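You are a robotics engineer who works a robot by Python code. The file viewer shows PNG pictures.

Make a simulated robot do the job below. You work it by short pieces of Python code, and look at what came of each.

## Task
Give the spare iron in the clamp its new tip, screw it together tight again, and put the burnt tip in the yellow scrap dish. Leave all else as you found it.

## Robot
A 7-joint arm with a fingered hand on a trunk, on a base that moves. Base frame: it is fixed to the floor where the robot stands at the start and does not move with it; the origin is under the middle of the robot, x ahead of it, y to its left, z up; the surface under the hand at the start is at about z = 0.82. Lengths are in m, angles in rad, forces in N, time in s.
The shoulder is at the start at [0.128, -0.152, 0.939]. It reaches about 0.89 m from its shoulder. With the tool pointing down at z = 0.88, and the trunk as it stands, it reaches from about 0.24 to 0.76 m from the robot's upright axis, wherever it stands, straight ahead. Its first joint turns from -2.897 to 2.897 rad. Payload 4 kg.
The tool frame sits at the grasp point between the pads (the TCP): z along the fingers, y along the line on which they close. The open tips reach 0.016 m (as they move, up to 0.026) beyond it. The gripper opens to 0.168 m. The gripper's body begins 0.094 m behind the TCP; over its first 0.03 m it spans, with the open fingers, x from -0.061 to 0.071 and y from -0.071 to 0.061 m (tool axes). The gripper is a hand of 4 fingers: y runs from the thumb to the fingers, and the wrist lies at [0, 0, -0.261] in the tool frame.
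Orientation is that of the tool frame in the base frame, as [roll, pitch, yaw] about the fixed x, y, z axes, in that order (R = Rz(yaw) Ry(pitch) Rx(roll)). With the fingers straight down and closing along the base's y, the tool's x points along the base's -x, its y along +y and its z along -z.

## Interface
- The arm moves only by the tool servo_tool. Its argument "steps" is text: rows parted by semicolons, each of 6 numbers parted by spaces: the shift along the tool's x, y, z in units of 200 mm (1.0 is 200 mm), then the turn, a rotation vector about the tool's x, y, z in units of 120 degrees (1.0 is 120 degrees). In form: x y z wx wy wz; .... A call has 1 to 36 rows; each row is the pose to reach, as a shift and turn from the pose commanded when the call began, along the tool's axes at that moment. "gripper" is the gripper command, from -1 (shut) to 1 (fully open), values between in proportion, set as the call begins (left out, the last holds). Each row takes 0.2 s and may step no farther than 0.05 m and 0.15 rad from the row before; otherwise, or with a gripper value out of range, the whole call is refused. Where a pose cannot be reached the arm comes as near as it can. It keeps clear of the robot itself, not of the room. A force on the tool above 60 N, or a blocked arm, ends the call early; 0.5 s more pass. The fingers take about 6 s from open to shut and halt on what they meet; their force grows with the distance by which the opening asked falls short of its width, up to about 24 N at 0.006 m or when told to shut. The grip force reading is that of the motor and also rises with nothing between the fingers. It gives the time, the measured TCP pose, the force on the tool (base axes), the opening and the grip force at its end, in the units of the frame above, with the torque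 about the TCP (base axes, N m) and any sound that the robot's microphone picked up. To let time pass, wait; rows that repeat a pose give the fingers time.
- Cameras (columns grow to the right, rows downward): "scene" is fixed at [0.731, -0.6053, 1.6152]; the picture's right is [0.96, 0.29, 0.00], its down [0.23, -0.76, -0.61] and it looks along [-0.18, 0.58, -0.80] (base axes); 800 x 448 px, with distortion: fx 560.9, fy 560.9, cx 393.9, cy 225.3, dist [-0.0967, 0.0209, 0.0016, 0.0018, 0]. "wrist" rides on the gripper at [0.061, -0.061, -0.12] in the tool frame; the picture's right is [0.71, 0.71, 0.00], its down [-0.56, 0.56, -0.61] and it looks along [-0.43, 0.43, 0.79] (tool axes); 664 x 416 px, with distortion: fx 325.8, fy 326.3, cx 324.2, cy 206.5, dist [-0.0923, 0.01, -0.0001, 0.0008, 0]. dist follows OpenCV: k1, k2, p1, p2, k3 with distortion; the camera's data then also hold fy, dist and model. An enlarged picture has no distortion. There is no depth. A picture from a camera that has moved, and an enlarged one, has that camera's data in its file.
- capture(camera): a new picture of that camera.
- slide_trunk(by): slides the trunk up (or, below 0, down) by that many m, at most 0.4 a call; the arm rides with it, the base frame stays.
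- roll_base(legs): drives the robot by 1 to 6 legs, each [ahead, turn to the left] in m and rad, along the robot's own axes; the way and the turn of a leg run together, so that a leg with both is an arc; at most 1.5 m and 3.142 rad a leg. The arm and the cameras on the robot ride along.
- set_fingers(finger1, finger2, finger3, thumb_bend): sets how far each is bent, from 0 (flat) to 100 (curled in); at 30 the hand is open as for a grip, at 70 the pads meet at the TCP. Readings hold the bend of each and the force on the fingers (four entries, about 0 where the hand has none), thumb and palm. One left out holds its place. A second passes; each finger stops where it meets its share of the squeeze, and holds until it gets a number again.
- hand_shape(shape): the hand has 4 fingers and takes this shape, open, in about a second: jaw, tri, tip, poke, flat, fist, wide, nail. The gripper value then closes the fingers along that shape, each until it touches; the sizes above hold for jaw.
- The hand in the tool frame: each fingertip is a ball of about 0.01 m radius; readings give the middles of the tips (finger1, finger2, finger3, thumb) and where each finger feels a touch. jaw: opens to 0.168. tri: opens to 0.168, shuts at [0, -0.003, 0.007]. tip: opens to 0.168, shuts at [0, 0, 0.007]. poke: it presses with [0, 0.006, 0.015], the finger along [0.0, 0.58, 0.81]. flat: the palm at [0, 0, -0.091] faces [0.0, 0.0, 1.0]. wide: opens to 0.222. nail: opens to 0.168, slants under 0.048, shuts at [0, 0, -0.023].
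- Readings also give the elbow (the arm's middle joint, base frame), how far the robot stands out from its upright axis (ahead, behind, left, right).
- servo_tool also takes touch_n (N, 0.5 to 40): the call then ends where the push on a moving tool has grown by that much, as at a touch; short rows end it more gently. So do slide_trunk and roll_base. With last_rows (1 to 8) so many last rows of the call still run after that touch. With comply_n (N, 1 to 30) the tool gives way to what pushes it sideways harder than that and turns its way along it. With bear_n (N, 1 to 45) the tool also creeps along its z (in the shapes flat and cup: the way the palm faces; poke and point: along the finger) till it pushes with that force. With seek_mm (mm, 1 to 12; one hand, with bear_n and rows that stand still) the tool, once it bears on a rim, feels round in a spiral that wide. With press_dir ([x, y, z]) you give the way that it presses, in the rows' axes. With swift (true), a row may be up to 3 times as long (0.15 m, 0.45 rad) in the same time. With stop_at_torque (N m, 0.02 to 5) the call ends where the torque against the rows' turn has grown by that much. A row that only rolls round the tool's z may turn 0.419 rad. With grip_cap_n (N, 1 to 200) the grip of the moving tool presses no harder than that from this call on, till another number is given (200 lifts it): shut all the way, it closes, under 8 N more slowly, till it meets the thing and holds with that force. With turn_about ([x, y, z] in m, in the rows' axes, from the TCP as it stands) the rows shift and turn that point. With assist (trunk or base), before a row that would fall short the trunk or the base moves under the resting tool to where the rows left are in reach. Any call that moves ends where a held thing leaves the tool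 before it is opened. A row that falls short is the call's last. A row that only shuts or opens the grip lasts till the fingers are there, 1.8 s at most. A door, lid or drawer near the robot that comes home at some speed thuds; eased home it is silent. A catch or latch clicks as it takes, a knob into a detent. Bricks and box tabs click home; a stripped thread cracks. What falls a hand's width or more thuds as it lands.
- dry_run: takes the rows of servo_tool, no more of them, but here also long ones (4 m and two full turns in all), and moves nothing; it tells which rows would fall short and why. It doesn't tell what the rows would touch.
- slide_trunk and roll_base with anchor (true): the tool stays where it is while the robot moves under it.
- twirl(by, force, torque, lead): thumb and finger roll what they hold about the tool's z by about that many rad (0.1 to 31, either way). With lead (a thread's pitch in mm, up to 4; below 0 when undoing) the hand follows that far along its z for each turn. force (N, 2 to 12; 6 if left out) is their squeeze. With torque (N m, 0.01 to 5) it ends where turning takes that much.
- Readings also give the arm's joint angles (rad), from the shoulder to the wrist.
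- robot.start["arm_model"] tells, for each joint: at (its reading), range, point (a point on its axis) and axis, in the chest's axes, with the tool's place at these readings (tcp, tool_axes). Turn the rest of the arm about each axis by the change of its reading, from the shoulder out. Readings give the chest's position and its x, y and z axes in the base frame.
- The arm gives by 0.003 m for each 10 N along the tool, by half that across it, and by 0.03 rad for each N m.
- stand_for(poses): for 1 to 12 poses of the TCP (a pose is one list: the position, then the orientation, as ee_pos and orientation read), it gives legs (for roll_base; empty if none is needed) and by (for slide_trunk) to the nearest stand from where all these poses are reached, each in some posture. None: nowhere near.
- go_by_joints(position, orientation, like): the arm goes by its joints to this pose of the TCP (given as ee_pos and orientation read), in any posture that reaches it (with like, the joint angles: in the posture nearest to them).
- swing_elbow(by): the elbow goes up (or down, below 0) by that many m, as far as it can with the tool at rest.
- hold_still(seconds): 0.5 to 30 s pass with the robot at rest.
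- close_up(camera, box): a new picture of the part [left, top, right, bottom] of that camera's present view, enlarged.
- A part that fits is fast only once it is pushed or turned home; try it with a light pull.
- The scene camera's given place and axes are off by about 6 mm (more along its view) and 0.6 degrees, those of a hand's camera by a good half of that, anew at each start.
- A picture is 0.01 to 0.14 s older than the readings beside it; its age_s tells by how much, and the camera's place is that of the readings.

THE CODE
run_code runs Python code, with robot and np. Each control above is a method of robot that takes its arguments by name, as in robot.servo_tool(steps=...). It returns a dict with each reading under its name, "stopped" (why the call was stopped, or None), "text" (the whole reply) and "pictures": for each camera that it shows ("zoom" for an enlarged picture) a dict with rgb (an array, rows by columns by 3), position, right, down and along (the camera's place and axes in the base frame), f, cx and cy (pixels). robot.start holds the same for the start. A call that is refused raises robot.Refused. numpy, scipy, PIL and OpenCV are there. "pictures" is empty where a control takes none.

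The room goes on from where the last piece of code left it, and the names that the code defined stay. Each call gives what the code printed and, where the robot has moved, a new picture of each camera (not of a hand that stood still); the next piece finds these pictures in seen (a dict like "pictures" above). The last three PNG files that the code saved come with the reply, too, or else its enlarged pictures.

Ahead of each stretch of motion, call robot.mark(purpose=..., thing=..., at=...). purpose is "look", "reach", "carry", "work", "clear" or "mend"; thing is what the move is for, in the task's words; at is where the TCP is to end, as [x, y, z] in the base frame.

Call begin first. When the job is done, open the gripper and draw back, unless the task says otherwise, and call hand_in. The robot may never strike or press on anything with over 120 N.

Request:
begin()

```text
The code runs in /workdir/runs/start0.
clock: 0.0
ee_pos: [0.3579, -0.1461, 1.0545]
orientation: [3.141, 0.0, -3.141]
wrist_force: [-0.4, 0.3, -0.2]
moment: [-0.01, 0.01, 0.0]
width: 0.1682
grip_force: 0.0
shape: jaw
bend: [30.0, 30.0, 30.0, 30.0]
finger forces: [0.0, 0.0, 0.1, 0.1, 0.1, 0.1]
fingertips: [[0.0931, -0.0003, 0.0064], [-0.0002, 0.0935, 0.0069], [-0.0932, -0.0003, 0.0064], [0.0005, -0.0926, 0.0072]]
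joint angles: [1.15, -0.963, -0.3, 1.871, -0.702, 1.571, -1.056]
elbow: [0.0836, -0.1446, 1.2802]
trunk travel left (down, up): [-0.503, 0.087]
robot x, y, heading: [0.0012, -0.0016, -0.001]
stands out: [0.463, 0.255, 0.267, 0.267]
chest position: [-0.0004, 0.0003, 1.0184]
chest axes: [[1.0, 0.0, 0.0], [0.0, 1.0, 0.0], [0.0, 0.0, 1.0]]
at 0 s; pictures: scene, wrist
```

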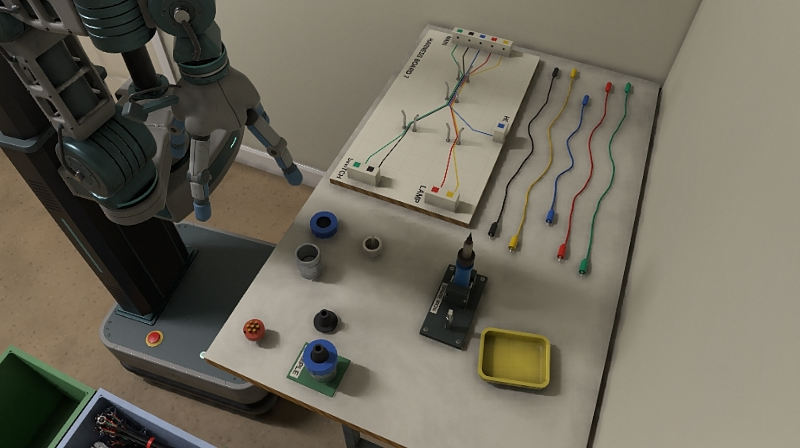

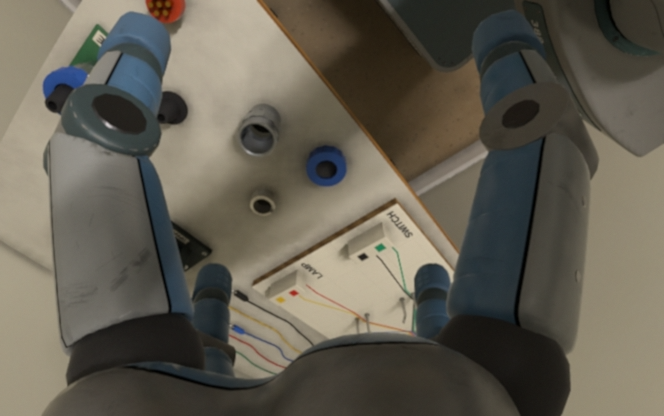

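```python
from PIL import Image
print(robot.start.keys())
print(robot.start['arm_model'])
def save(p,name):
    Image.fromarray(p['rgb']).save(name)
r=robot.close_up(camera='scene',box=[400,220,540,360])
print(r['text'])
z=r['pictures']['zoom']; print({k:v for k,v in z.items() if k!='rgb'}, z['rgb'].shape)
save(z,'a.png')
r=robot.close_up(camera='scene',box=[430,225,500,295]); save(r['pictures']['zoom'],'b.png'); z_iron=r['pictures']['zoom']
r=robot.close_up(camera='scene',box=[415,285,485,355]); save(r['pictures']['zoom'],'c.png'); z_new=r['pictures']['zoom']
```

```text
dict_keys(['stopped', 'text', 'clock', 'ee_pos', 'orientation', 'wrist_force', 'moment', 'width', 'grip_force', 'shape', 'bend', 'finger forces', 'fingertips', 'joint angles', 'elbow', 'trunk travel left (down, up)', 'robot x, y, heading', 'stands out', 'chest position', 'chest axes', 'pictures', 'arm_model'])
{'at': [1.15104, -0.96412, -0.30055, 1.87134, -0.70162, 1.5708, -1.05592], 'range': [[-2.86234, 2.86234], [-2.35619, 2.35619], [-1.46608, 2.05949], [0.03491, 2.56563], [-1.46608, 1.46608], [-2.00713, 2.00713], [-3.00197, 3.00197]], 'point': [[0.06, 0.0, -0.1597], [0.1277, -0.1516, -0.0797], [0.1277, -0.1516, 0.0001], [0.0851, -0.1435, 0.2612], [0.293, -0.1828, 0.2972], [0.3582, -0.1459, 0.2972], [0.3582, -0.1459, 0.2272]], 'axis': [[0.0, 0.0, -1.0], [0.0, 0.0, -1.0], [0.1857, 0.9826, 0.0], [0.1857, 0.9826, 0.0], [0.0, 0.0, -1.0], [-0.4924, 0.8704, 0.0], [0.0, 0.0, -1.0]], 'slides': [False, False, False, False, False, False, False], 'tcp': [0.3582, -0.1459, 0.0364], 'tool_axes': [[-1.0, 0.0, 0.0], [0.0, 1.0, 0.0], [0.0, 0.0, -1.0]]}
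3.17 times; it has an f, cx and cy of its own
{'position': array([ 0.731 , -0.6053,  1.6152]), 'right': array([0.9571, 0.2899, 0.    ]), 'down': array([ 0.2308, -0.7619, -0.6052]), 'along': array([-0.1754,  0.5792, -0.7961]), 'f': 1777.8, 'cx': 156.5, 'cy': 16.9, 'age_s': 0.112} (448, 800, 3)
at 0 s; pictures: a.png, b.png, c.png
```

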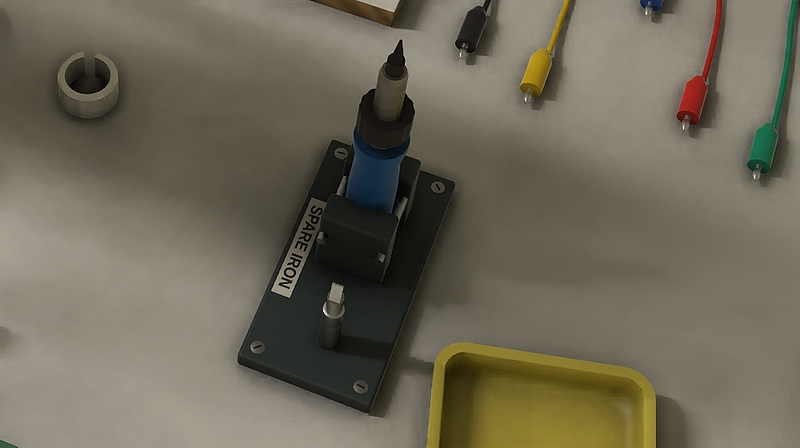

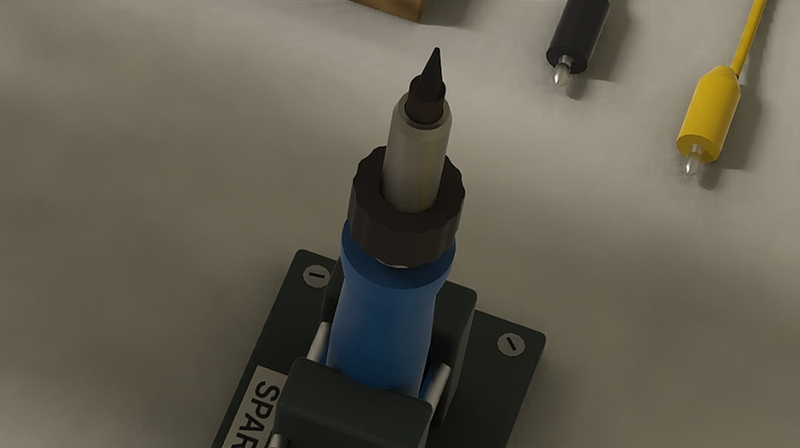

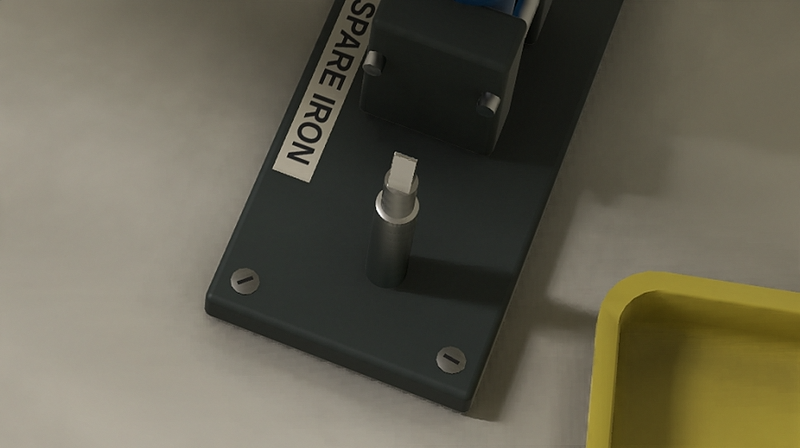

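```python
r=robot.close_up(camera='scene',box=[220,190,420,410]); save(r['pictures']['zoom'],'a.png')
r=robot.close_up(camera='scene',box=[400,280,600,420]); save(r['pictures']['zoom'],'b.png'); z_dish=r['pictures']['zoom']
r=robot.close_up(camera='wrist',box=[130,150,330,330]); save(r['pictures']['zoom'],'c.png'); z_w0=r['pictures']['zoom']
for z in (z_iron,z_new,z_dish,z_w0): print({k:v for k,v in z.items() if k!='rgb'}, z['rgb'].shape)
print({k:v for k,v in robot.start['pictures']['wrist'].items() if k!='rgb'})
```

```text
{'position': array([ 0.731 , -0.6053,  1.6152]), 'right': array([0.9571, 0.2899, 0.    ]), 'down': array([ 0.2308, -0.7619, -0.6052]), 'along': array([-0.1754,  0.5792, -0.7961]), 'f': 3575.5, 'cx': -54.5, 'cy': 2.1, 'age_s': 0.112} (448, 800, 3)
{'position': array([ 0.731 , -0.6053,  1.6152]), 'right': array([0.9571, 0.2899, 0.    ]), 'down': array([ 0.2308, -0.7619, -0.6052]), 'along': array([-0.1754,  0.5792, -0.7961]), 'f': 3549.2, 'cx': 43.3, 'cy': -377.9, 'age_s': 0.112} (448, 800, 3)
{'position': array([ 0.731 , -0.6053,  1.6152]), 'right': array([0.9571, 0.2899, 0.    ]), 'down': array([ 0.2308, -0.7619, -0.6052]), 'along': array([-0.1754,  0.5792, -0.7961]), 'f': 1744.6, 'cx': 63.3, 'cy': -170.4, 'age_s': 0.112} (448, 800, 3)
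{'position': array([ 0.2971, -0.2075,  1.1744]), 'right': array([-0.7064,  0.7078, -0.0011]), 'down': array([0.5576, 0.5573, 0.6152]), 'along': array([ 0.4361,  0.4341, -0.7883]), 'f': 718.0, 'cx': 550.7, 'cy': 129.1, 'age_s': 0.114} (415, 664, 3)
{'position': array([ 0.2971, -0.2075,  1.1744]), 'right': array([-0.7064,  0.7078, -0.0011]), 'down': array([0.5576, 0.5573, 0.6152]), 'along': array([ 0.4361,  0.4341, -0.7883]), 'f': 325.8, 'cx': 324.2, 'cy': 206.5, 'fy': 326.3, 'dist': array([-0.0923,  0.01  , -0.0001,  0.0008,  0.    ]), 'model': 'radial', 'age_s': 0.114}
at 0 s; pictures: a.png, b.png, c.png
```

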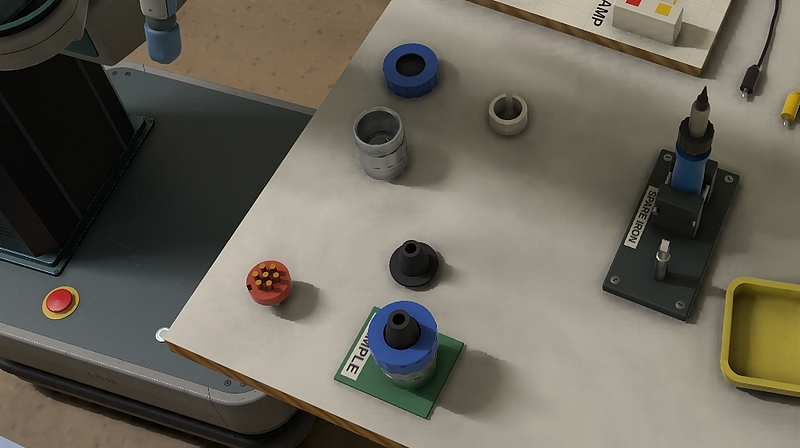

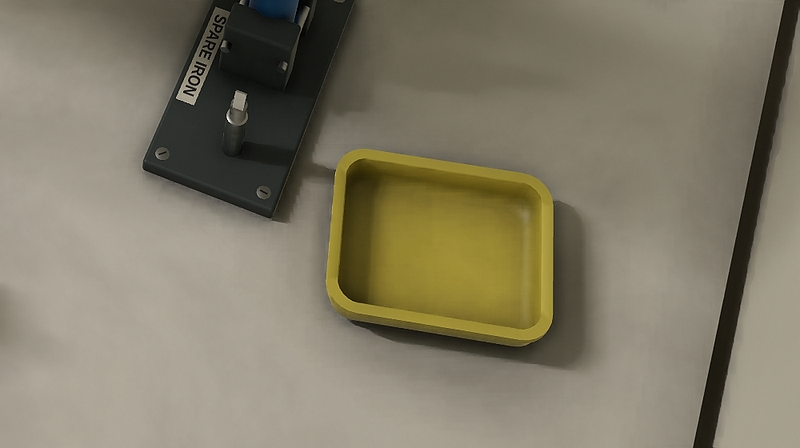

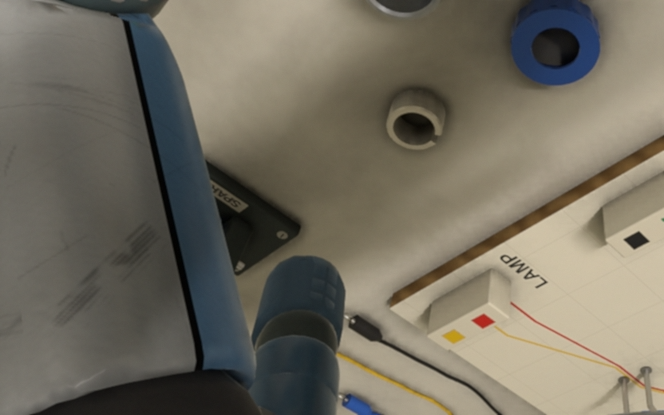

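```python
import cv2
from scipy.spatial.transform import Rotation as Rot
np.set_printoptions(precision=4,suppress=True)
def ray(p,u,v):
    if 'dist' in p:
        K=np.array([[p['f'],0,p['cx']],[0,p.get('fy',p['f']),p['cy']],[0,0,1]])
        x,y=cv2.undistortPoints(np.array([[[u,v]]],float),K,np.array(p['dist']))[0,0]
    else:
        x=(u-p['cx'])/p['f'];y=(v-p['cy'])/p['f']
    d=np.array(p['along'])+x*np.array(p['right'])+y*np.array(p['down'])
    return np.array(p['position']),d/np.linalg.norm(d)
def onz(p,u,v,z):
    o,d=ray(p,u,v);return o+d*(z-o[2])/d[2]
def proj(p,X):
    X=np.atleast_2d(X)-np.array(p['position'])
    c=np.stack([X@np.array(p['right']),X@np.array(p['down']),X@np.array(p['along'])],1)
    if 'dist' in p:
        K=np.array([[p['f'],0,p['cx']],[0,p.get('fy',p['f']),p['cy']],[0,0,1]])
        return cv2.projectPoints(c,np.zeros(3),np.zeros(3),K,np.array(p['dist']))[0][:,0]
    return np.stack([p['cx']+p['f']*c[:,0]/c[:,2],p['cy']+p['f']*c[:,1]/c[:,2]],1)
def tri(rays):
    A=np.zeros((3,3));b=np.zeros(3)
    for o,d in rays:
        M=np.eye(3)-np.outer(d,d);A+=M;b+=M@o
    X=np.linalg.solve(A,b)
    return X,[float(np.linalg.norm(np.cross(X-o,d))) for o,d in rays]
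# screw at the plate corner (near label, +y side)
print('screw',tri([ray(z_iron,316,276),ray(z_w0,282,234.5)]))
print('screw2',tri([ray(z_iron,511,344),ray(z_w0,239,266)]))
S0=robot.start['pictures']['scene'];W0=robot.start['pictures']['wrist']
print('white ring top',tri([ray(z,87,77),ray(z_w0,414,128)]))
print('board corner',tri([ray(z,395,10),ray(z_w0,390,305)]))
for zz in (0.82,0.83):
  print(zz,[onz(z_iron,316,276,zz),onz(z_iron,511,344,zz),onz(z_new,245,281,zz),onz(z_new,451,360,zz)], onz(z_new,387,272,zz))
```

```text
screw (array([ 0.6773, -0.0886,  0.8325]), [0.004130799905966299, 0.004130799905966075])
screw2 (array([ 0.7301, -0.0921,  0.8295]), [0.004424296692373599, 0.004424296692373558])
white ring top (array([ 0.2971, -0.2075,  1.1744]), [2.9506826951825837e-16, 4.684718767694024e-16])
board corner (array([ 0.2971, -0.2075,  1.1744]), [8.984206674751105e-17, 5.067640435934099e-17])
0.82 [array([ 0.6757, -0.0853,  0.82  ]), array([ 0.7292, -0.0911,  0.82  ]), array([ 0.6626, -0.2077,  0.82  ]), array([ 0.7159, -0.2136,  0.82  ])] [ 0.6955 -0.1952  0.82  ]
0.83 [array([ 0.6764, -0.0919,  0.83  ]), array([ 0.7292, -0.0976,  0.83  ]), array([ 0.6634, -0.2127,  0.83  ]), array([ 0.7161, -0.2185,  0.83  ])] [ 0.696  -0.2003  0.83  ]
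at 0 s; pictures: none, as the robot has not moved
```

```python
zz=0.828
A=(onz(z_iron,316,276,zz)+onz(z_iron,511,344,zz))/2;B=(onz(z_new,245,281,zz)+onz(z_new,451,360,zz))/2
print(A,B)
for y in (-0.115,-0.12,-0.125,-0.13,-0.135):
    print('y',y)
    for nm,(u,v) in dict(top=(436,48),tipsh=(427,88),sleevetop=(423,110),nuttop=(409,187),nutbot=(403,222),handletop=(399,243)).items():
        o,d=ray(z_iron,u,v);t=(y-o[1])/d[1];print('  ',nm,o+d*t,round(t,3))
print('table edge',onz(S0,203,355,0.82),onz(S0,330,170,0.82),onz(S0,400,445,0.82))
print('dish',[onz(z_dish,u,v,0.845) for u,v in ((338,147),(556,177),(553,343),(324,312))])
print('new',onz(z_new,387,272,zz))
y=onz(z_new,387,272,zz)[1]
for nm,(u,v) in dict(sh=(397.5,207),neck=(401,181),top=(406,155)).items():
    o,d=ray(z_new,u,v);t=(y-o[1])/d[1];print('  ',nm,o+d*t,round(t,3))
print('clamp front bottom',onz(z_new,361,113,zz),onz(z_new,493,155,zz))
ori=[np.pi,0,np.pi]
print(robot.stand_for(poses=[[0.70,-0.125,1.06]+ori,[0.70,-0.125,0.94]+ori,[0.695,-0.2,0.85]+ori,[0.79,-0.21,0.85]+ori,[0.61,-0.15,0.835]+ori]))
```

```text
[ 0.7027 -0.0934  0.828 ] [ 0.6897 -0.2146  0.828 ]
y -0.115
   top [ 0.6979 -0.115   0.9682] 0.812
   tipsh [ 0.6975 -0.115   0.9527] 0.825
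   sleevetop [ 0.6975 -0.115   0.9441] 0.832
   nuttop [ 0.6975 -0.115   0.9126] 0.857
   nutbot [ 0.6976 -0.115   0.8977] 0.87
   handletop [ 0.6976 -0.115   0.8885] 0.877
y -0.12
   top [ 0.6982 -0.12    0.9748] 0.804
   tipsh [ 0.6979 -0.12    0.9595] 0.816
   sleevetop [ 0.6979 -0.12    0.9509] 0.823
   nuttop [ 0.6979 -0.12    0.9198] 0.849
   nutbot [ 0.698 -0.12   0.905] 0.861
   handletop [ 0.6979 -0.12    0.8959] 0.868
y -0.125
   top [ 0.6986 -0.125   0.9814] 0.796
   tipsh [ 0.6982 -0.125   0.9662] 0.808
   sleevetop [ 0.6982 -0.125   0.9577] 0.815
   nuttop [ 0.6982 -0.125   0.9269] 0.84
   nutbot [ 0.6983 -0.125   0.9123] 0.852
   handletop [ 0.6983 -0.125   0.9033] 0.859
y -0.13
   top [ 0.6989 -0.13    0.988 ] 0.788
   tipsh [ 0.6985 -0.13    0.973 ] 0.8
   sleevetop [ 0.6986 -0.13    0.9646] 0.806
   nuttop [ 0.6986 -0.13    0.9341] 0.831
   nutbot [ 0.6987 -0.13    0.9196] 0.843
   handletop [ 0.6986 -0.13    0.9107] 0.85
y -0.135
   top [ 0.6992 -0.135   0.9946] 0.779
   tipsh [ 0.6989 -0.135   0.9797] 0.791
   sleevetop [ 0.6989 -0.135   0.9714] 0.798
   nuttop [ 0.6989 -0.135   0.9413] 0.822
   nutbot [ 0.699 -0.135  0.927] 0.834
   handletop [ 0.699  -0.135   0.9181] 0.841
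table edge [ 0.3472 -0.3512  0.82  ] [0.3987 0.0659 0.82  ] [ 0.6746 -0.3904  0.82  ]
dish [array([ 0.7457, -0.192 ,  0.845 ]), array([ 0.8494, -0.1773,  0.845 ]), array([ 0.8584, -0.2603,  0.845 ]), array([ 0.7561, -0.2761,  0.845 ])]
new [ 0.6959 -0.1993  0.828 ]
   sh [ 0.6958 -0.1993  0.8615] 0.857
   neck [ 0.6956 -0.1993  0.8742] 0.846
   top [ 0.6957 -0.1993  0.8868] 0.835
clamp front bottom [ 0.6793 -0.1581  0.828 ] [ 0.7137 -0.1602  0.828 ]
{'stopped': None, 'text': 'legs: [[0.15, 0.0], [0.0, 0.262]]\nby: 0.0', 'legs': [[0.15, 0.0], [0.0, 0.262]], 'by': 0.0, 'pictures': {}}
at 0 s; pictures: scene, wrist
```

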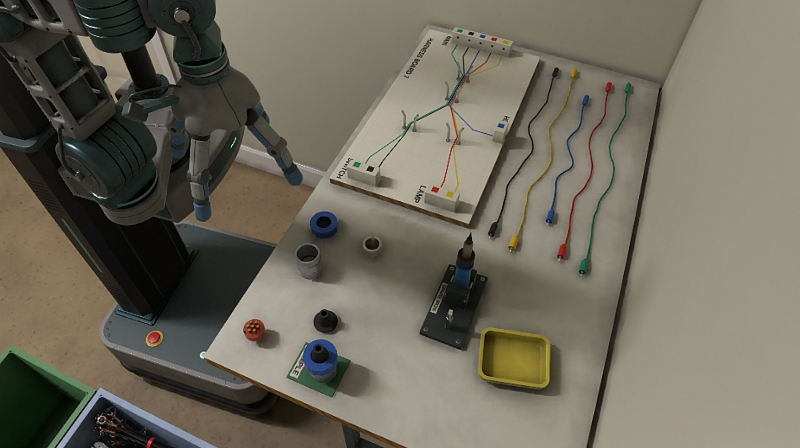

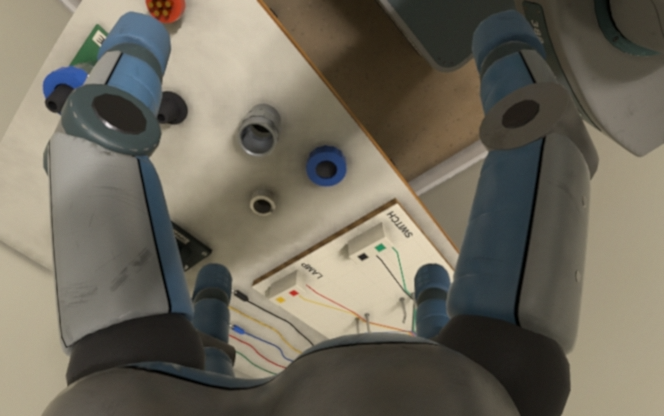

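```python
r=robot.close_up(camera='scene',box=[0,60,400,448]); p=r['pictures']['zoom']
im=p['rgb'].copy()
def circ(im,p,c,rad,col=(0,255,0),n=48):
    a=np.linspace(0,2*np.pi,n)
    P=np.array(c)+np.stack([rad*np.cos(a),rad*np.sin(a),0*a],1)
    q=proj(p,P);cv2.polylines(im,[np.round(q*16).astype(np.int32)],False,col,1,cv2.LINE_AA,4)
circ(im,p,[0.128,-0.152,0.86],0.06)
circ(im,p,[0.128,-0.152,0.82],0.06,(255,0,0))
circ(im,p,[0.06,0,0.86],0.06)
circ(im,p,[0,0,0.25],0.267,(255,255,0))
Image.fromarray(im).save('a.png')
for zz in (0.8,0.7,0.6): print(onz(S0,350,430,zz))
AM=robot.start['arm_model']
def fk(q,chest=np.zeros(3),axes=np.eye(3)):
    T=np.eye(4);pts=[]
    for i in range(7):
        a=np.array(AM['axis'][i]);pt=np.array(AM['point'][i])
        pts.append((T@np.r_[pt,1])[:3])
        R=Rot.from_rotvec(a*(q[i]-AM['at'][i])).as_matrix()
        M=np.eye(4);M[:3,:3]=R;M[:3,3]=pt-R@pt
        T=T@M
    return (T@np.r_[AM['tcp'],1])[:3]+chest,T[:3,:3]@np.array(AM['tool_axes']).T,np.array(pts)+chest
print(fk(robot.start['joint angles'],np.array(robot.start['chest position'])))
```

```text
[ 0.5981 -0.3856  0.8   ]
[ 0.5818 -0.3587  0.7   ]
[ 0.5655 -0.3317  0.6   ]
(array([ 0.358 , -0.1456,  1.0548]), array([[-1.    , -0.0004, -0.0004],
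       [-0.0004,  1.    , -0.0001],
       [ 0.0004, -0.0001, -1.    ]]), array([[ 0.0596,  0.0003,  0.8587],
       [ 0.1275, -0.1512,  0.9387],
       [ 0.1275, -0.1512,  1.0185],
       [ 0.085 , -0.1432,  1.2796],
       [ 0.2929, -0.1825,  1.3156],
       [ 0.3581, -0.1456,  1.3156],
       [ 0.3581, -0.1456,  1.2456]]))
at 0 s; pictures: a.png
```

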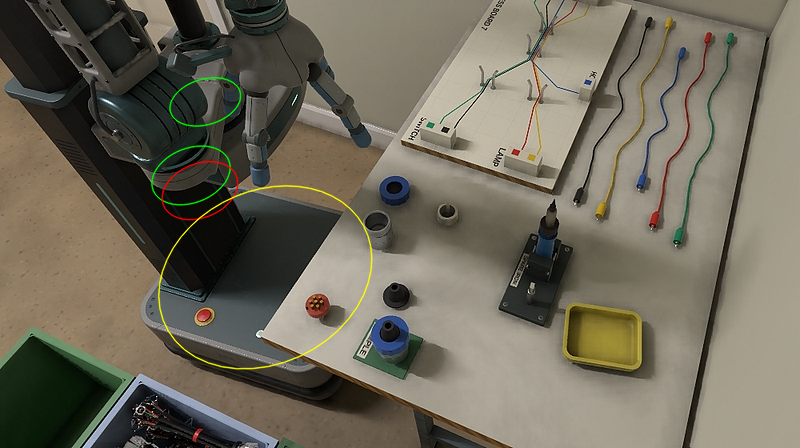

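```python
def show(r,keys=('stopped','clock','ee_pos','orientation','wrist_force','moment','width','grip_force','bend','finger forces','fingertips','joint angles')):
    for k in keys: print(k,':',r.get(k))
robot.mark(purpose='reach',thing='nut of the spare iron',at=[0.508,-0.146,1.125])
r=robot.slide_trunk(by=0.07)
r=robot.roll_base(legs=[[0.15,0.0]])
print(r['text'])
last=r
```

```text
clock: 3.0
ee_pos: [0.5093, -0.1457, 1.1232]
orientation: [3.141, 0.0, -3.141]
wrist_force: [0.3, 0.1, 0.1]
moment: [-0.01, 0.03, -0.02]
width: 0.1682
grip_force: 0.0
shape: jaw
bend: [30.0, 30.0, 30.0, 30.0]
finger forces: [0.0, 0.0, 0.0, 0.1, 0.1, 0.1]
fingertips: [[0.0931, -0.0003, 0.0064], [-0.0002, 0.0935, 0.0069], [-0.0932, -0.0003, 0.0064], [0.0005, -0.0926, 0.0072]]
joint angles: [1.152, -0.967, -0.3, 1.871, -0.691, 1.571, -1.063]
elbow: [0.2365, -0.1428, 1.3508]
trunk travel left (down, up): [-0.573, 0.017]
robot x, y, heading: [0.1531, -0.0002, -0.001]
stands out: [0.464, 0.255, 0.267, 0.267]
chest position: [0.1511, -0.0005, 1.0887]
chest axes: [[1.0, 0.0, -0.0004], [0.0, 1.0, 0.0], [0.0004, 0.0, 1.0]]
at 3 s; pictures: scene, wrist
```

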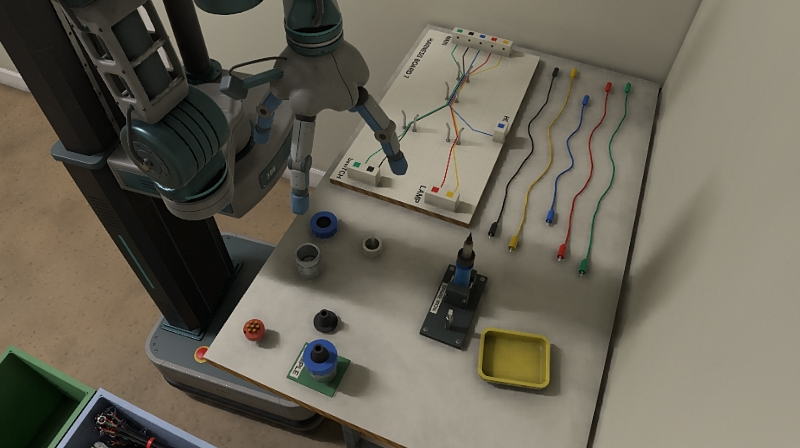

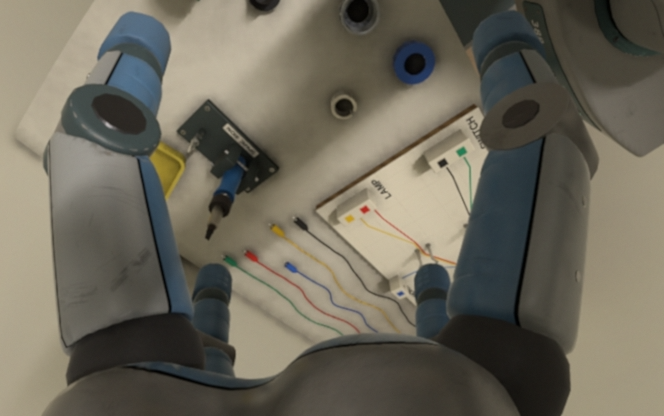

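```python
W1=seen['wrist'];S1=seen['scene']
def zoom(cam,box,name='a.png'):
    p=robot.close_up(camera=cam,box=[int(round(b)) for b in box])['pictures']['zoom'];save(p,name);return p
z_w1=zoom('wrist',[150,90,300,250],'a.png')
z_w1b=zoom('wrist',[180,175,260,245],'b.png')
z_s1=zoom('scene',[240,100,420,225],'c.png')
```

```text
at 3 s; pictures: a.png, b.png, c.png
```

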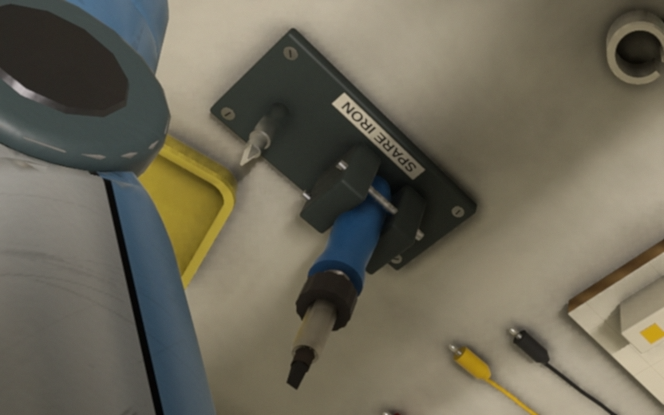

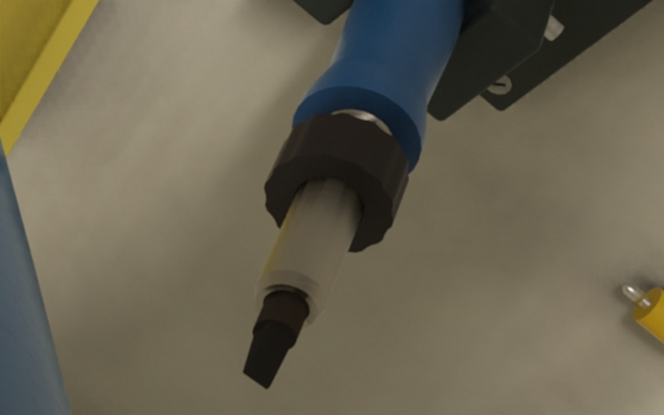

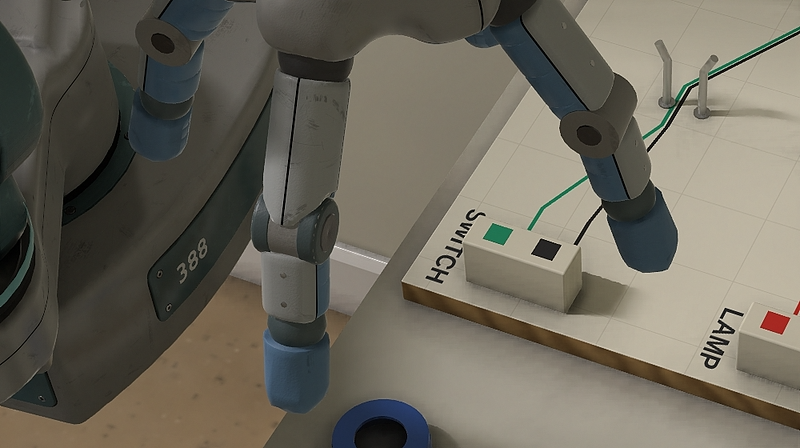

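```python
print('tip top',tri([ray(z_iron,436,48),ray(z_w1b,256,380)]))
print('nut top',tri([ray(z_iron,409,187),ray(z_w1b,328,205)]))
print('new top',tri([ray(z_new,406,155),ray(z_w1,242,164)]))
print('s1',tri([ray(z_iron,316,276),ray(z_w1,457.5,212)]))
print('s2',tri([ray(z_iron,511,344),ray(z_w1,396,259)]))
print('s3',tri([ray(z_new,245,281),ray(z_w1,290.5,53)]))
print('s4',tri([ray(z_new,451,360),ray(z_w1,227.5,114)]))
def Rdown(yaw): # yaw: turn about base z from the start orientation
    return Rot.from_euler('z',yaw).as_matrix()@np.diag([-1.,1,-1])
cmd={'p':np.array(last['ee_pos']),'R':Rot.from_euler('xyz',last['orientation']).as_matrix(),'yaw':0.0}
def rows_from(poses):
    out=[]
    for p,yaw in poses:
        d=cmd['R'].T@(np.array(p)-cmd['p'])/0.2
        w=np.array([0,0,-(yaw-cmd['yaw'])])/np.radians(120)
        out.append(' '.join('%.5f'%v for v in np.r_[d,w]))
    return '; '.join(out)
def line(p0,y0,p1,y1,n):
    return [(np.array(p0)+(np.array(p1)-np.array(p0))*s,y0+(y1-y0)*s) for s in np.arange(1,n+1)/n]
for yaw in (0,-1.5,1.5):
    P=line(cmd['p'],0,[0.70,-0.13,1.03],yaw,12)+line([0.70,-0.13,1.03],yaw,[0.70,-0.13,0.92],yaw,4)+line([0.70,-0.13,0.92],yaw,[0.80,-0.225,0.85],yaw,4)
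    print(yaw,robot.dry_run(steps=rows_from(P))['text'])
```

```text
tip top (array([ 0.7005, -0.1309,  0.9958]), [0.004137416160219701, 0.0041374161602198666])
nut top (array([ 0.7008, -0.1314,  0.9442]), [0.004961133151775694, 0.004961133151775534])
new top (array([ 0.6983, -0.1957,  0.8891]), [0.004943238490685999, 0.004943238490686033])
s1 (array([ 0.6785, -0.0872,  0.831 ]), [0.004922278694345203, 0.004922278694345215])
s2 (array([ 0.7312, -0.0927,  0.831 ]), [0.005064910627795627, 0.005064910627795593])
s3 (array([ 0.6659, -0.2086,  0.8296]), [0.004382089014529746, 0.004382089014529641])
s4 (array([ 0.7187, -0.2145,  0.8306]), [0.004703382937628112, 0.004703382937628282])
0 every row is in reach
fingertips at the last pose, as now bent (base frame): [[0.707, -0.226, 0.845], [0.8, -0.133, 0.845], [0.893, -0.226, 0.845], [0.8, -0.319, 0.845]]
-1.5 every row is in reach
fingertips at the last pose, as now bent (base frame): [[0.794, -0.133, 0.845], [0.893, -0.219, 0.845], [0.807, -0.318, 0.845], [0.707, -0.232, 0.845]]
1.5 would fall short: row 17 (row 17: joint 7 at its end (1 is at the shoulder); short by 0.023 m and 0.0 rad; another posture of the arm reaches the last pose; with assist the robot looks for a place from which the rows are in reach)
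fingertips at the last pose, as now bent (base frame): [[0.794, -0.318, 0.845], [0.707, -0.219, 0.845], [0.807, -0.133, 0.845], [0.893, -0.232, 0.845]]
at 3 s; pictures: scene, wrist
```

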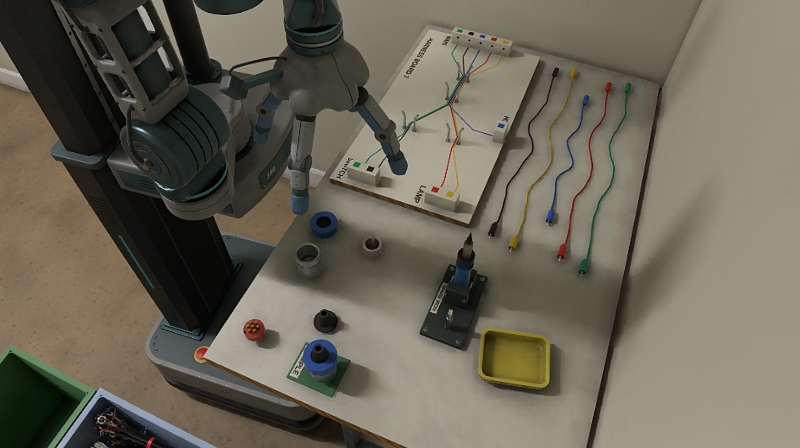

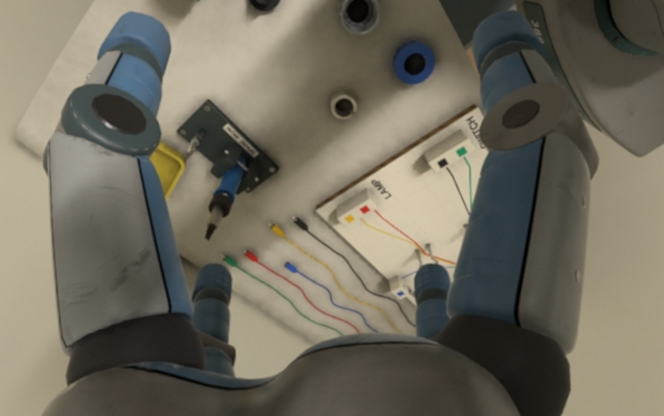

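```python
def Rof(r): return Rot.from_euler('xyz',r['orientation']).as_matrix()
def yaw_of(R,near):
    M=R@np.diag([-1.,1,-1]);y=np.arctan2(M[1,0],M[0,0])
    return y+2*np.pi*np.round((near-y)/(2*np.pi))
st={'yaw':0.0}
log=[]
def upd(r,near):
    global last
    last=r;st['p']=np.array(r['ee_pos']);st['R']=Rof(r);st['yaw']=yaw_of(st['R'],near);log.append({k:v for k,v in r.items() if k!='pictures'})
upd(last,0)
def mkrows(poses):
    out=[];prev=np.zeros(3)
    for p,yaw in poses:
        d=st['R'].T@(np.array(p)-st['p'])/0.2
        w=Rot.from_matrix(st['R'].T@Rdown(yaw)).as_rotvec()
        n=np.linalg.norm(w)
        if n>1e-6:
            w=min([w/n*(n+2*np.pi*k) for k in (-1,0,1)],key=lambda c:np.linalg.norm(c-prev))
        prev=w
        out.append(' '.join('%.5f'%v for v in np.r_[d,w/np.radians(120)]))
    return '; '.join(out)
def go(poses,**kw):
    r=robot.servo_tool(steps=mkrows(poses),**kw);upd(r,poses[-1][1]);return r
def to(p,yaw,n): return line(st['p'],st['yaw'],p,yaw,n)
def gv(w): return -1+2*w/0.168
robot.mark(purpose='reach',thing='nut of the spare iron',at=[0.70,-0.131,0.943])
r=go(to([0.655,-0.135,1.05],-1.9,13),gripper=gv(0.10))
show(r)
```

```text
stopped : None
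clock : 5.9
ee_pos : [0.6556, -0.1357, 1.053]
orientation : [-3.135, -0.002, 1.24]
wrist_force : [0.3, -0.6, -0.4]
moment : [0.0, 0.01, -0.02]
width : 0.0993
grip_force : 0.0
bend : [46.0, 46.0, 46.0, 46.0]
finger forces : [0.0, 0.0, 0.0, 0.0, 0.0, 0.0]
fingertips : [[0.0589, -0.0002, 0.007], [-0.0001, 0.0595, 0.007], [-0.0595, 0.0004, 0.0072], [0.0004, -0.0596, 0.0069]]
joint angles : [0.168, 0.199, -0.073, 1.909, -0.002, 1.312, -0.035]
at 6 s; pictures: scene, wrist
```

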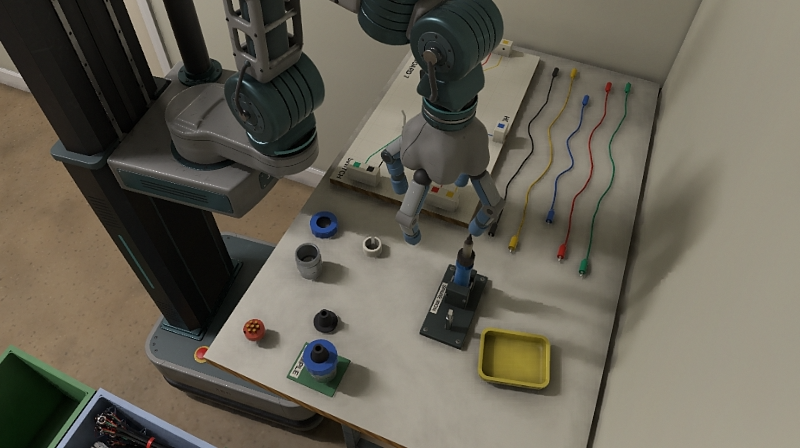

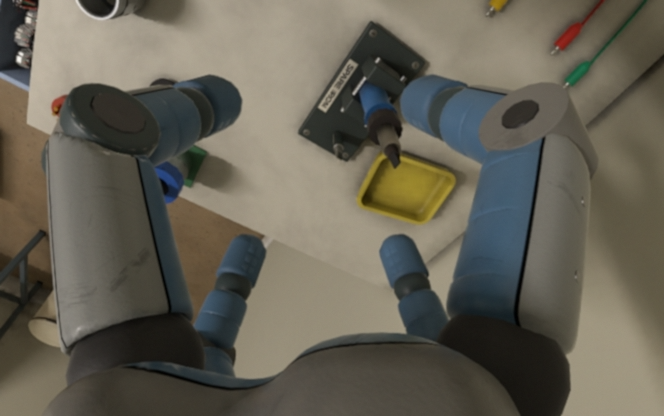

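```python
W2=seen['wrist'];S2=seen['scene']
z_w2=zoom('wrist',[290,10,440,175],'a.png')
z_w2b=zoom('wrist',[325,100,425,172],'b.png')
z_w2c=zoom('wrist',[345,140,470,235],'c.png')
r=robot.capture(camera='wrist');show(r)
print(z_w2['position'],W2['position'])
```

```text
stopped : None
clock : None
ee_pos : None
orientation : None
wrist_force : None
moment : None
width : None
grip_force : None
bend : None
finger forces : None
fingertips : None
joint angles : None
[ 0.6192 -0.0568  1.1725] [ 0.6192 -0.0568  1.1725]
at 6 s; pictures: a.png, b.png, c.png
```

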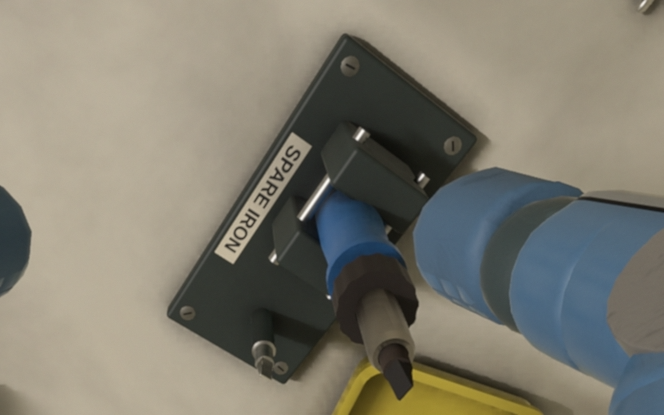

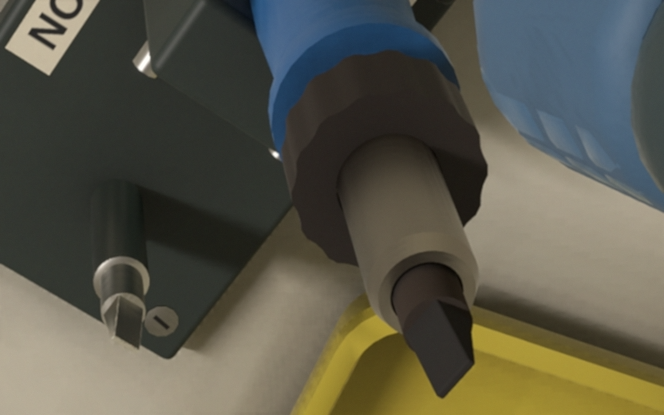

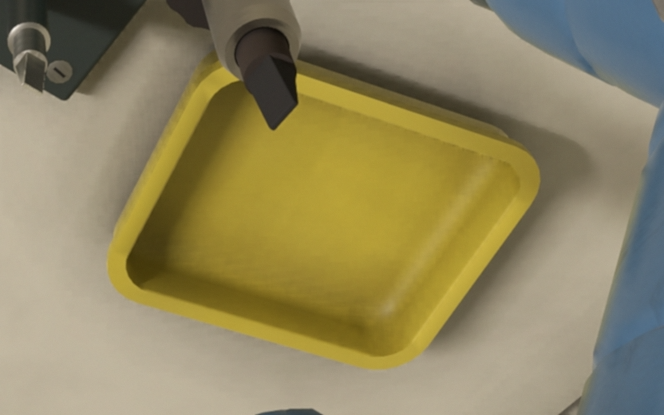

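```python
print('tip top',tri([ray(z_w2b,457,381),ray(z_w1b,256,380)]))
print('nut top',tri([ray(z_w2b,388,182),ray(z_w1b,328,205)]))
r=go(to([0.701,-0.129,1.005],-3.4,11),gripper=gv(0.07))
show(r)
```

```text
tip top (array([ 0.7027, -0.1284,  0.9986]), [0.0012518658932636462, 0.0012518658932635742])
nut top (array([ 0.7026, -0.1284,  0.9481]), [0.0010477663846199553, 0.0010477663846201254])
stopped : None
clock : 8.5
ee_pos : [0.7017, -0.1286, 1.0046]
orientation : [3.138, -0.004, -0.257]
wrist_force : [-0.2, -0.5, -0.2]
moment : [0.05, -0.01, 0.01]
width : 0.0696
grip_force : 0.0
bend : [53.0, 53.0, 53.0, 54.0]
finger forces : [0.0, 0.0, 0.0, 0.0, 0.0, 0.1]
fingertips : [[0.044, 0.0001, 0.0059], [0.0003, 0.0447, 0.0063], [-0.0434, 0.0003, 0.0069], [0.0004, -0.0439, 0.0068]]
joint angles : [-0.065, 0.468, 0.148, 1.82, 0.005, 1.168, 1.421]
at 8 s; pictures: scene, wrist
```

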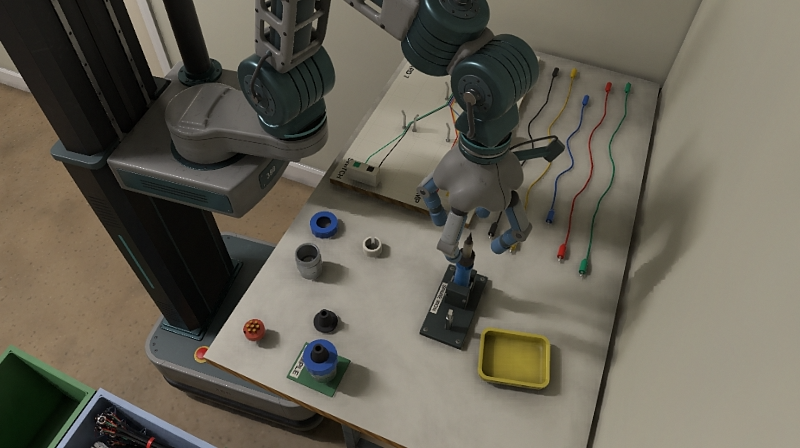

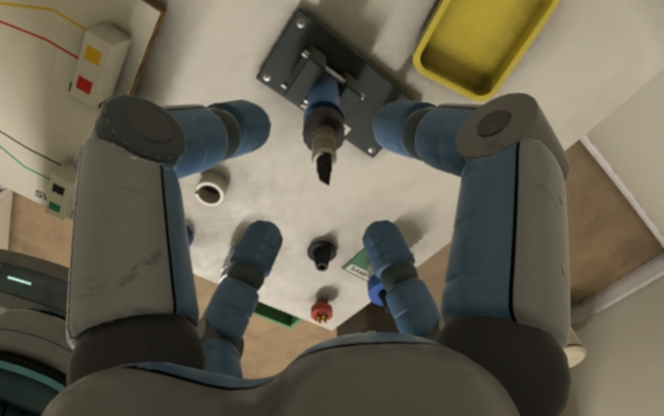

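```python
W3=seen['wrist'];S3=seen['scene']
z_w3=zoom('wrist',[250,0,410,190],'a.png')
z_w3b=zoom('wrist',[285,100,365,190],'b.png')
z_s3=zoom('scene',[410,185,530,285],'c.png')
```

```text
at 8 s; pictures: a.png, b.png, c.png
```

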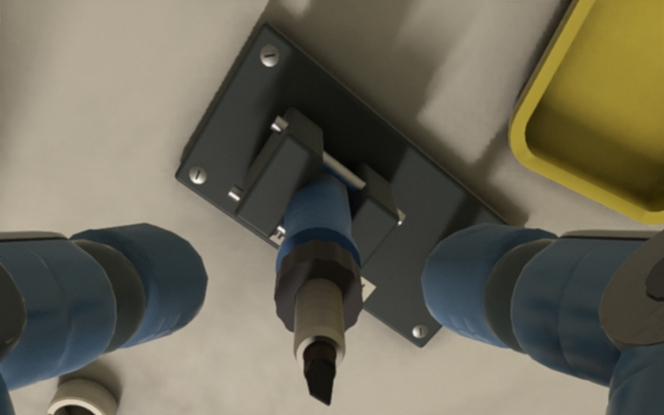

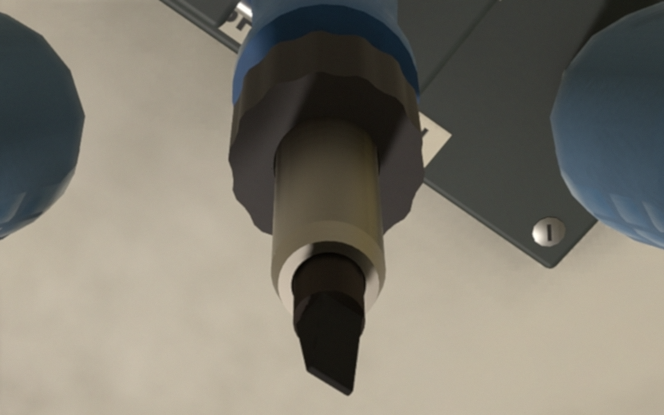

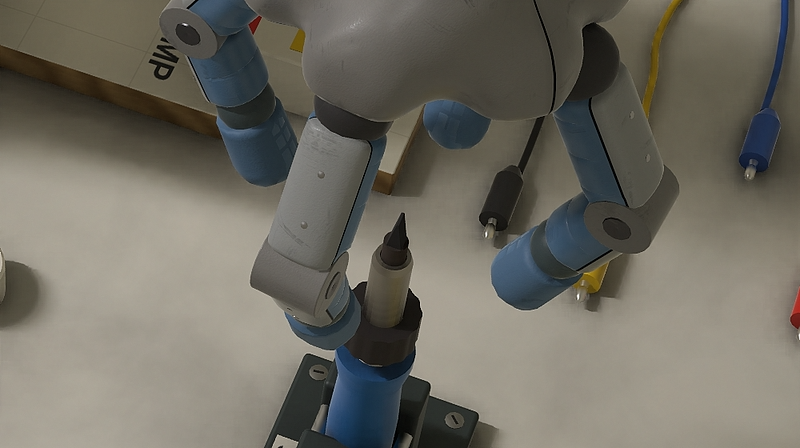

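```python
from scipy.optimize import least_squares
obs={
 'tiptop':[(z_iron,'s',436,48),(z_w1b,'w',256,380),(z_w2b,'w',457,381),(z_w3b,'w',329.5,382)],
 'nuttop':[(z_iron,'s',409,187),(z_w1b,'w',328,205),(z_w2b,'w',389,184),(z_w3b,'w',326.5,162)],
 's1':[(z_iron,'s',316,276),(z_w0,'w',282,234.5),(z_w1,'w',457.5,212),(z_w2,'w',350,66),(z_w3,'w',198,175.5)],
 's2':[(z_iron,'s',511,344),(z_w1,'w',396,259),(z_w2,'w',452.5,145.5),(z_w3,'w',269.5,56)],
 's3':[(z_new,'s',245,281),(z_w1,'w',290.5,53),(z_w2,'w',187.5,313),(z_w3b,'w',549,232)],
 's4':[(z_new,'s',451,360),(z_w1,'w',227.5,114),(z_w2b,'w',161.5,321.5)],
 'newtop':[(z_new,'s',406,155),(z_w1,'w',242,164),(z_w2b,'w',126,342)],
 'newsh':[(z_new,'s',397.5,207),(z_w2b,'w',121.5,282)],
}
def corr(p,e):
    C=np.stack([p['right'],p['down'],p['along']],1)
    U,_,Vt=np.linalg.svd(C);C=U@Vt
    C2=C@Rot.from_rotvec(e[3:]).as_matrix()
    q=dict(p);q['position']=np.array(p['position'])+C@e[:3];q['right'],q['down'],q['along']=C2.T
    return q
known=[]
def BA():
    names=list(obs)
    x0=np.r_[np.zeros(12),np.concatenate([tri([ray(p,u,v) for p,c,u,v in obs[n]])[0] for n in names])]
    def res(x):
        E={'s':x[:6],'w':x[6:12]}
        out=[x[:3]/0.006,x[3:6]/0.0105,x[6:9]/0.0035,x[9:12]/0.006]
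        for i,n in enumerate(names):
            X=x[12+3*i:15+3*i]
            for p,c,u,v in obs[n]:
                out.append((proj(corr(p,E[c]),X)[0]-[u,v])/p['f']/(0.0015 if c=='w' else 0.0005))
        for p,c,u,v,X,sg in known:
            out.append((proj(corr(p,E[c]),X)[0]-[u,v])/p['f']*np.linalg.norm(X-p['position'])/sg)
        return np.concatenate(out)
    s=least_squares(res,x0)
    sd=np.sqrt(np.diag(np.linalg.inv(s.jac.T@s.jac)))
    print('cost',s.cost,len(s.fun)-len(x0),'scene',s.x[:6],'wrist',s.x[6:12])
    P={}
    for i,n in enumerate(names): P[n]=s.x[12+3*i:15+3*i];print(n,P[n],sd[12+3*i:15+3*i])
    return {'s':s.x[:6],'w':s.x[6:12]},P
E,PT=BA()
def tips(r): return np.array(r['ee_pos'])+np.array(r['fingertips'])@Rof(r).T
def balls(im,p,r,rad=0.01):
    for t in tips(r):
        d=t-p['position'];d/=np.linalg.norm(d);a=np.cross(d,[0,0,1.]);a/=np.linalg.norm(a);b=np.cross(d,a)
        an=np.linspace(0,2*np.pi,40)[:,None]
        q=proj(p,t+rad*(np.cos(an)*a+np.sin(an)*b));cv2.polylines(im,[np.round(q*16).astype(np.int32)],False,(255,0,0),1,cv2.LINE_AA,4)
im=z_w3['rgb'].copy();balls(im,corr(z_w3,E['w']),last);Image.fromarray(im).save('a.png')
im=z_s3['rgb'].copy();balls(im,corr(z_s3,E['s']),last);Image.fromarray(im).save('b.png')
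z_w3c=robot.close_up(camera='wrist',box=[190,85,460,290])['pictures']['zoom']
im=z_w3c['rgb'].copy();balls(im,corr(z_w3c,E['w']),last);Image.fromarray(im).save('c.png')
r3=last
```

```text
cost 17.043807068388794 34 scene [ 0.003   0.0035 -0.0077  0.0092  0.0044  0.001 ] wrist [ 0.0009 -0.0051 -0.0019 -0.0053  0.0016 -0.0045]
tiptop [ 0.7054 -0.127   0.9921] [0.0003 0.0003 0.0032]
nuttop [ 0.7054 -0.1272  0.9396] [0.0003 0.0003 0.0033]
s1 [ 0.6824 -0.0823  0.8273] [0.0004 0.0004 0.0036]
s2 [ 0.7362 -0.0878  0.8263] [0.0004 0.0005 0.0037]
s3 [ 0.6689 -0.206   0.8267] [0.0003 0.0004 0.0037]
s4 [ 0.7224 -0.212   0.8273] [0.0005 0.0005 0.0038]
newtop [ 0.7018 -0.1924  0.8843] [0.0004 0.0004 0.0035]
newsh [ 0.7018 -0.193   0.8598] [0.0004 0.0005 0.0037]
at 8 s; pictures: a.png, b.png, c.png
```

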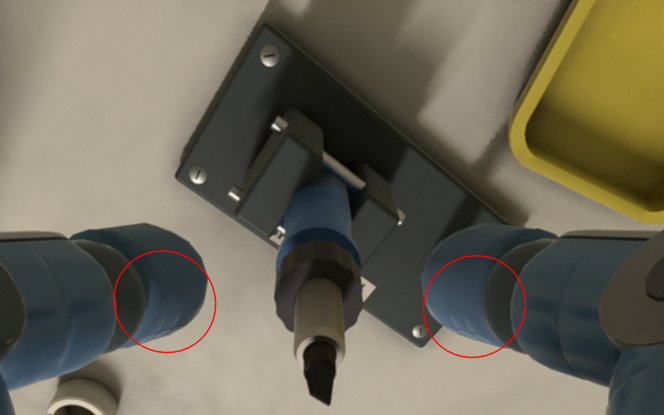

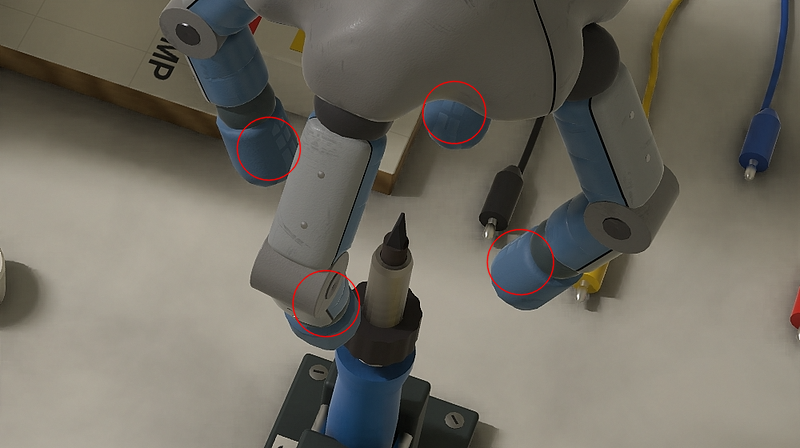

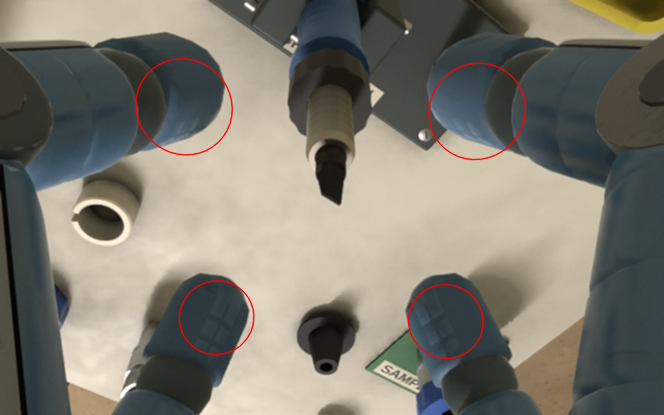

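```python
T=tips(r3)
print(proj(corr(z_w3c,E['w']),T),proj(corr(z_s3,E['s']),T))
known=[(z_w3c,'w',474,92,T[0],0.0015),(z_w3c,'w',445,312,T[1],0.0015),(z_w3c,'w',211,311,T[2],0.0015),(z_w3c,'w',177,90,T[3],0.0015)]
q=proj(corr(z_s3,E['s']),T)
for u,v in ((264,155),(521,279),(456,117)):
    i=np.argmin(np.linalg.norm(q-[u,v],axis=1));known.append((z_s3,'s',u,v,T[i],0.0015))
E,PT=BA()
ax=PT['nuttop'][:2];zn=PT['nuttop'][2]
ims=[]
for p,c in ((z_iron,'s'),(z_w1b,'w'),(z_w2b,'w'),(z_w3b,'w')):
    im=np.clip(p['rgb'].astype(float)*1.5,0,255).astype(np.uint8);pc=corr(p,E[c])
    for dz,rad,col in ((0,0.0135,(0,255,0)),(-0.015,0.0135,(255,0,0)),(-0.019,0.0135,(255,255,0)),(0.03,0.0065,(0,255,255))):
        circ(im,pc,[*ax,zn+dz],rad,col)
    ims.append(im[:415,:664] if c=='w' else im[:415,100:764])
Image.fromarray(np.vstack([np.hstack(ims[:2]),np.hstack(ims[2:])])).save('a.png')
```

```text
[[475.8808 111.6288]
 [444.9684 320.826 ]
 [216.5042 316.991 ]
 [184.3225 107.128 ]] [[519.8841 261.6326]
 [325.6122 303.1088]
 [268.2904 148.2212]
 [453.6893 112.0073]]
cost 24.74870861299877 48 scene [ 0.0036  0.0004 -0.0078  0.0083  0.004   0.0015] wrist [ 0.0014 -0.0024 -0.0042 -0.005  -0.0002 -0.0044]
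tiptop [ 0.7054 -0.1272  0.9962] [0.0003 0.0003 0.001 ]
nuttop [ 0.7053 -0.1273  0.9439] [0.0003 0.0003 0.0011]
s1 [ 0.6823 -0.0826  0.8317] [0.0004 0.0004 0.0015]
s2 [ 0.7359 -0.0882  0.8309] [0.0004 0.0005 0.0016]
s3 [ 0.6688 -0.2059  0.8313] [0.0003 0.0004 0.0015]
s4 [ 0.7221 -0.2119  0.8321] [0.0005 0.0004 0.0017]
newtop [ 0.7016 -0.1924  0.8889] [0.0004 0.0004 0.0014]
newsh [ 0.7016 -0.1929  0.8645] [0.0004 0.0005 0.0015]
at 8 s; pictures: a.png
```

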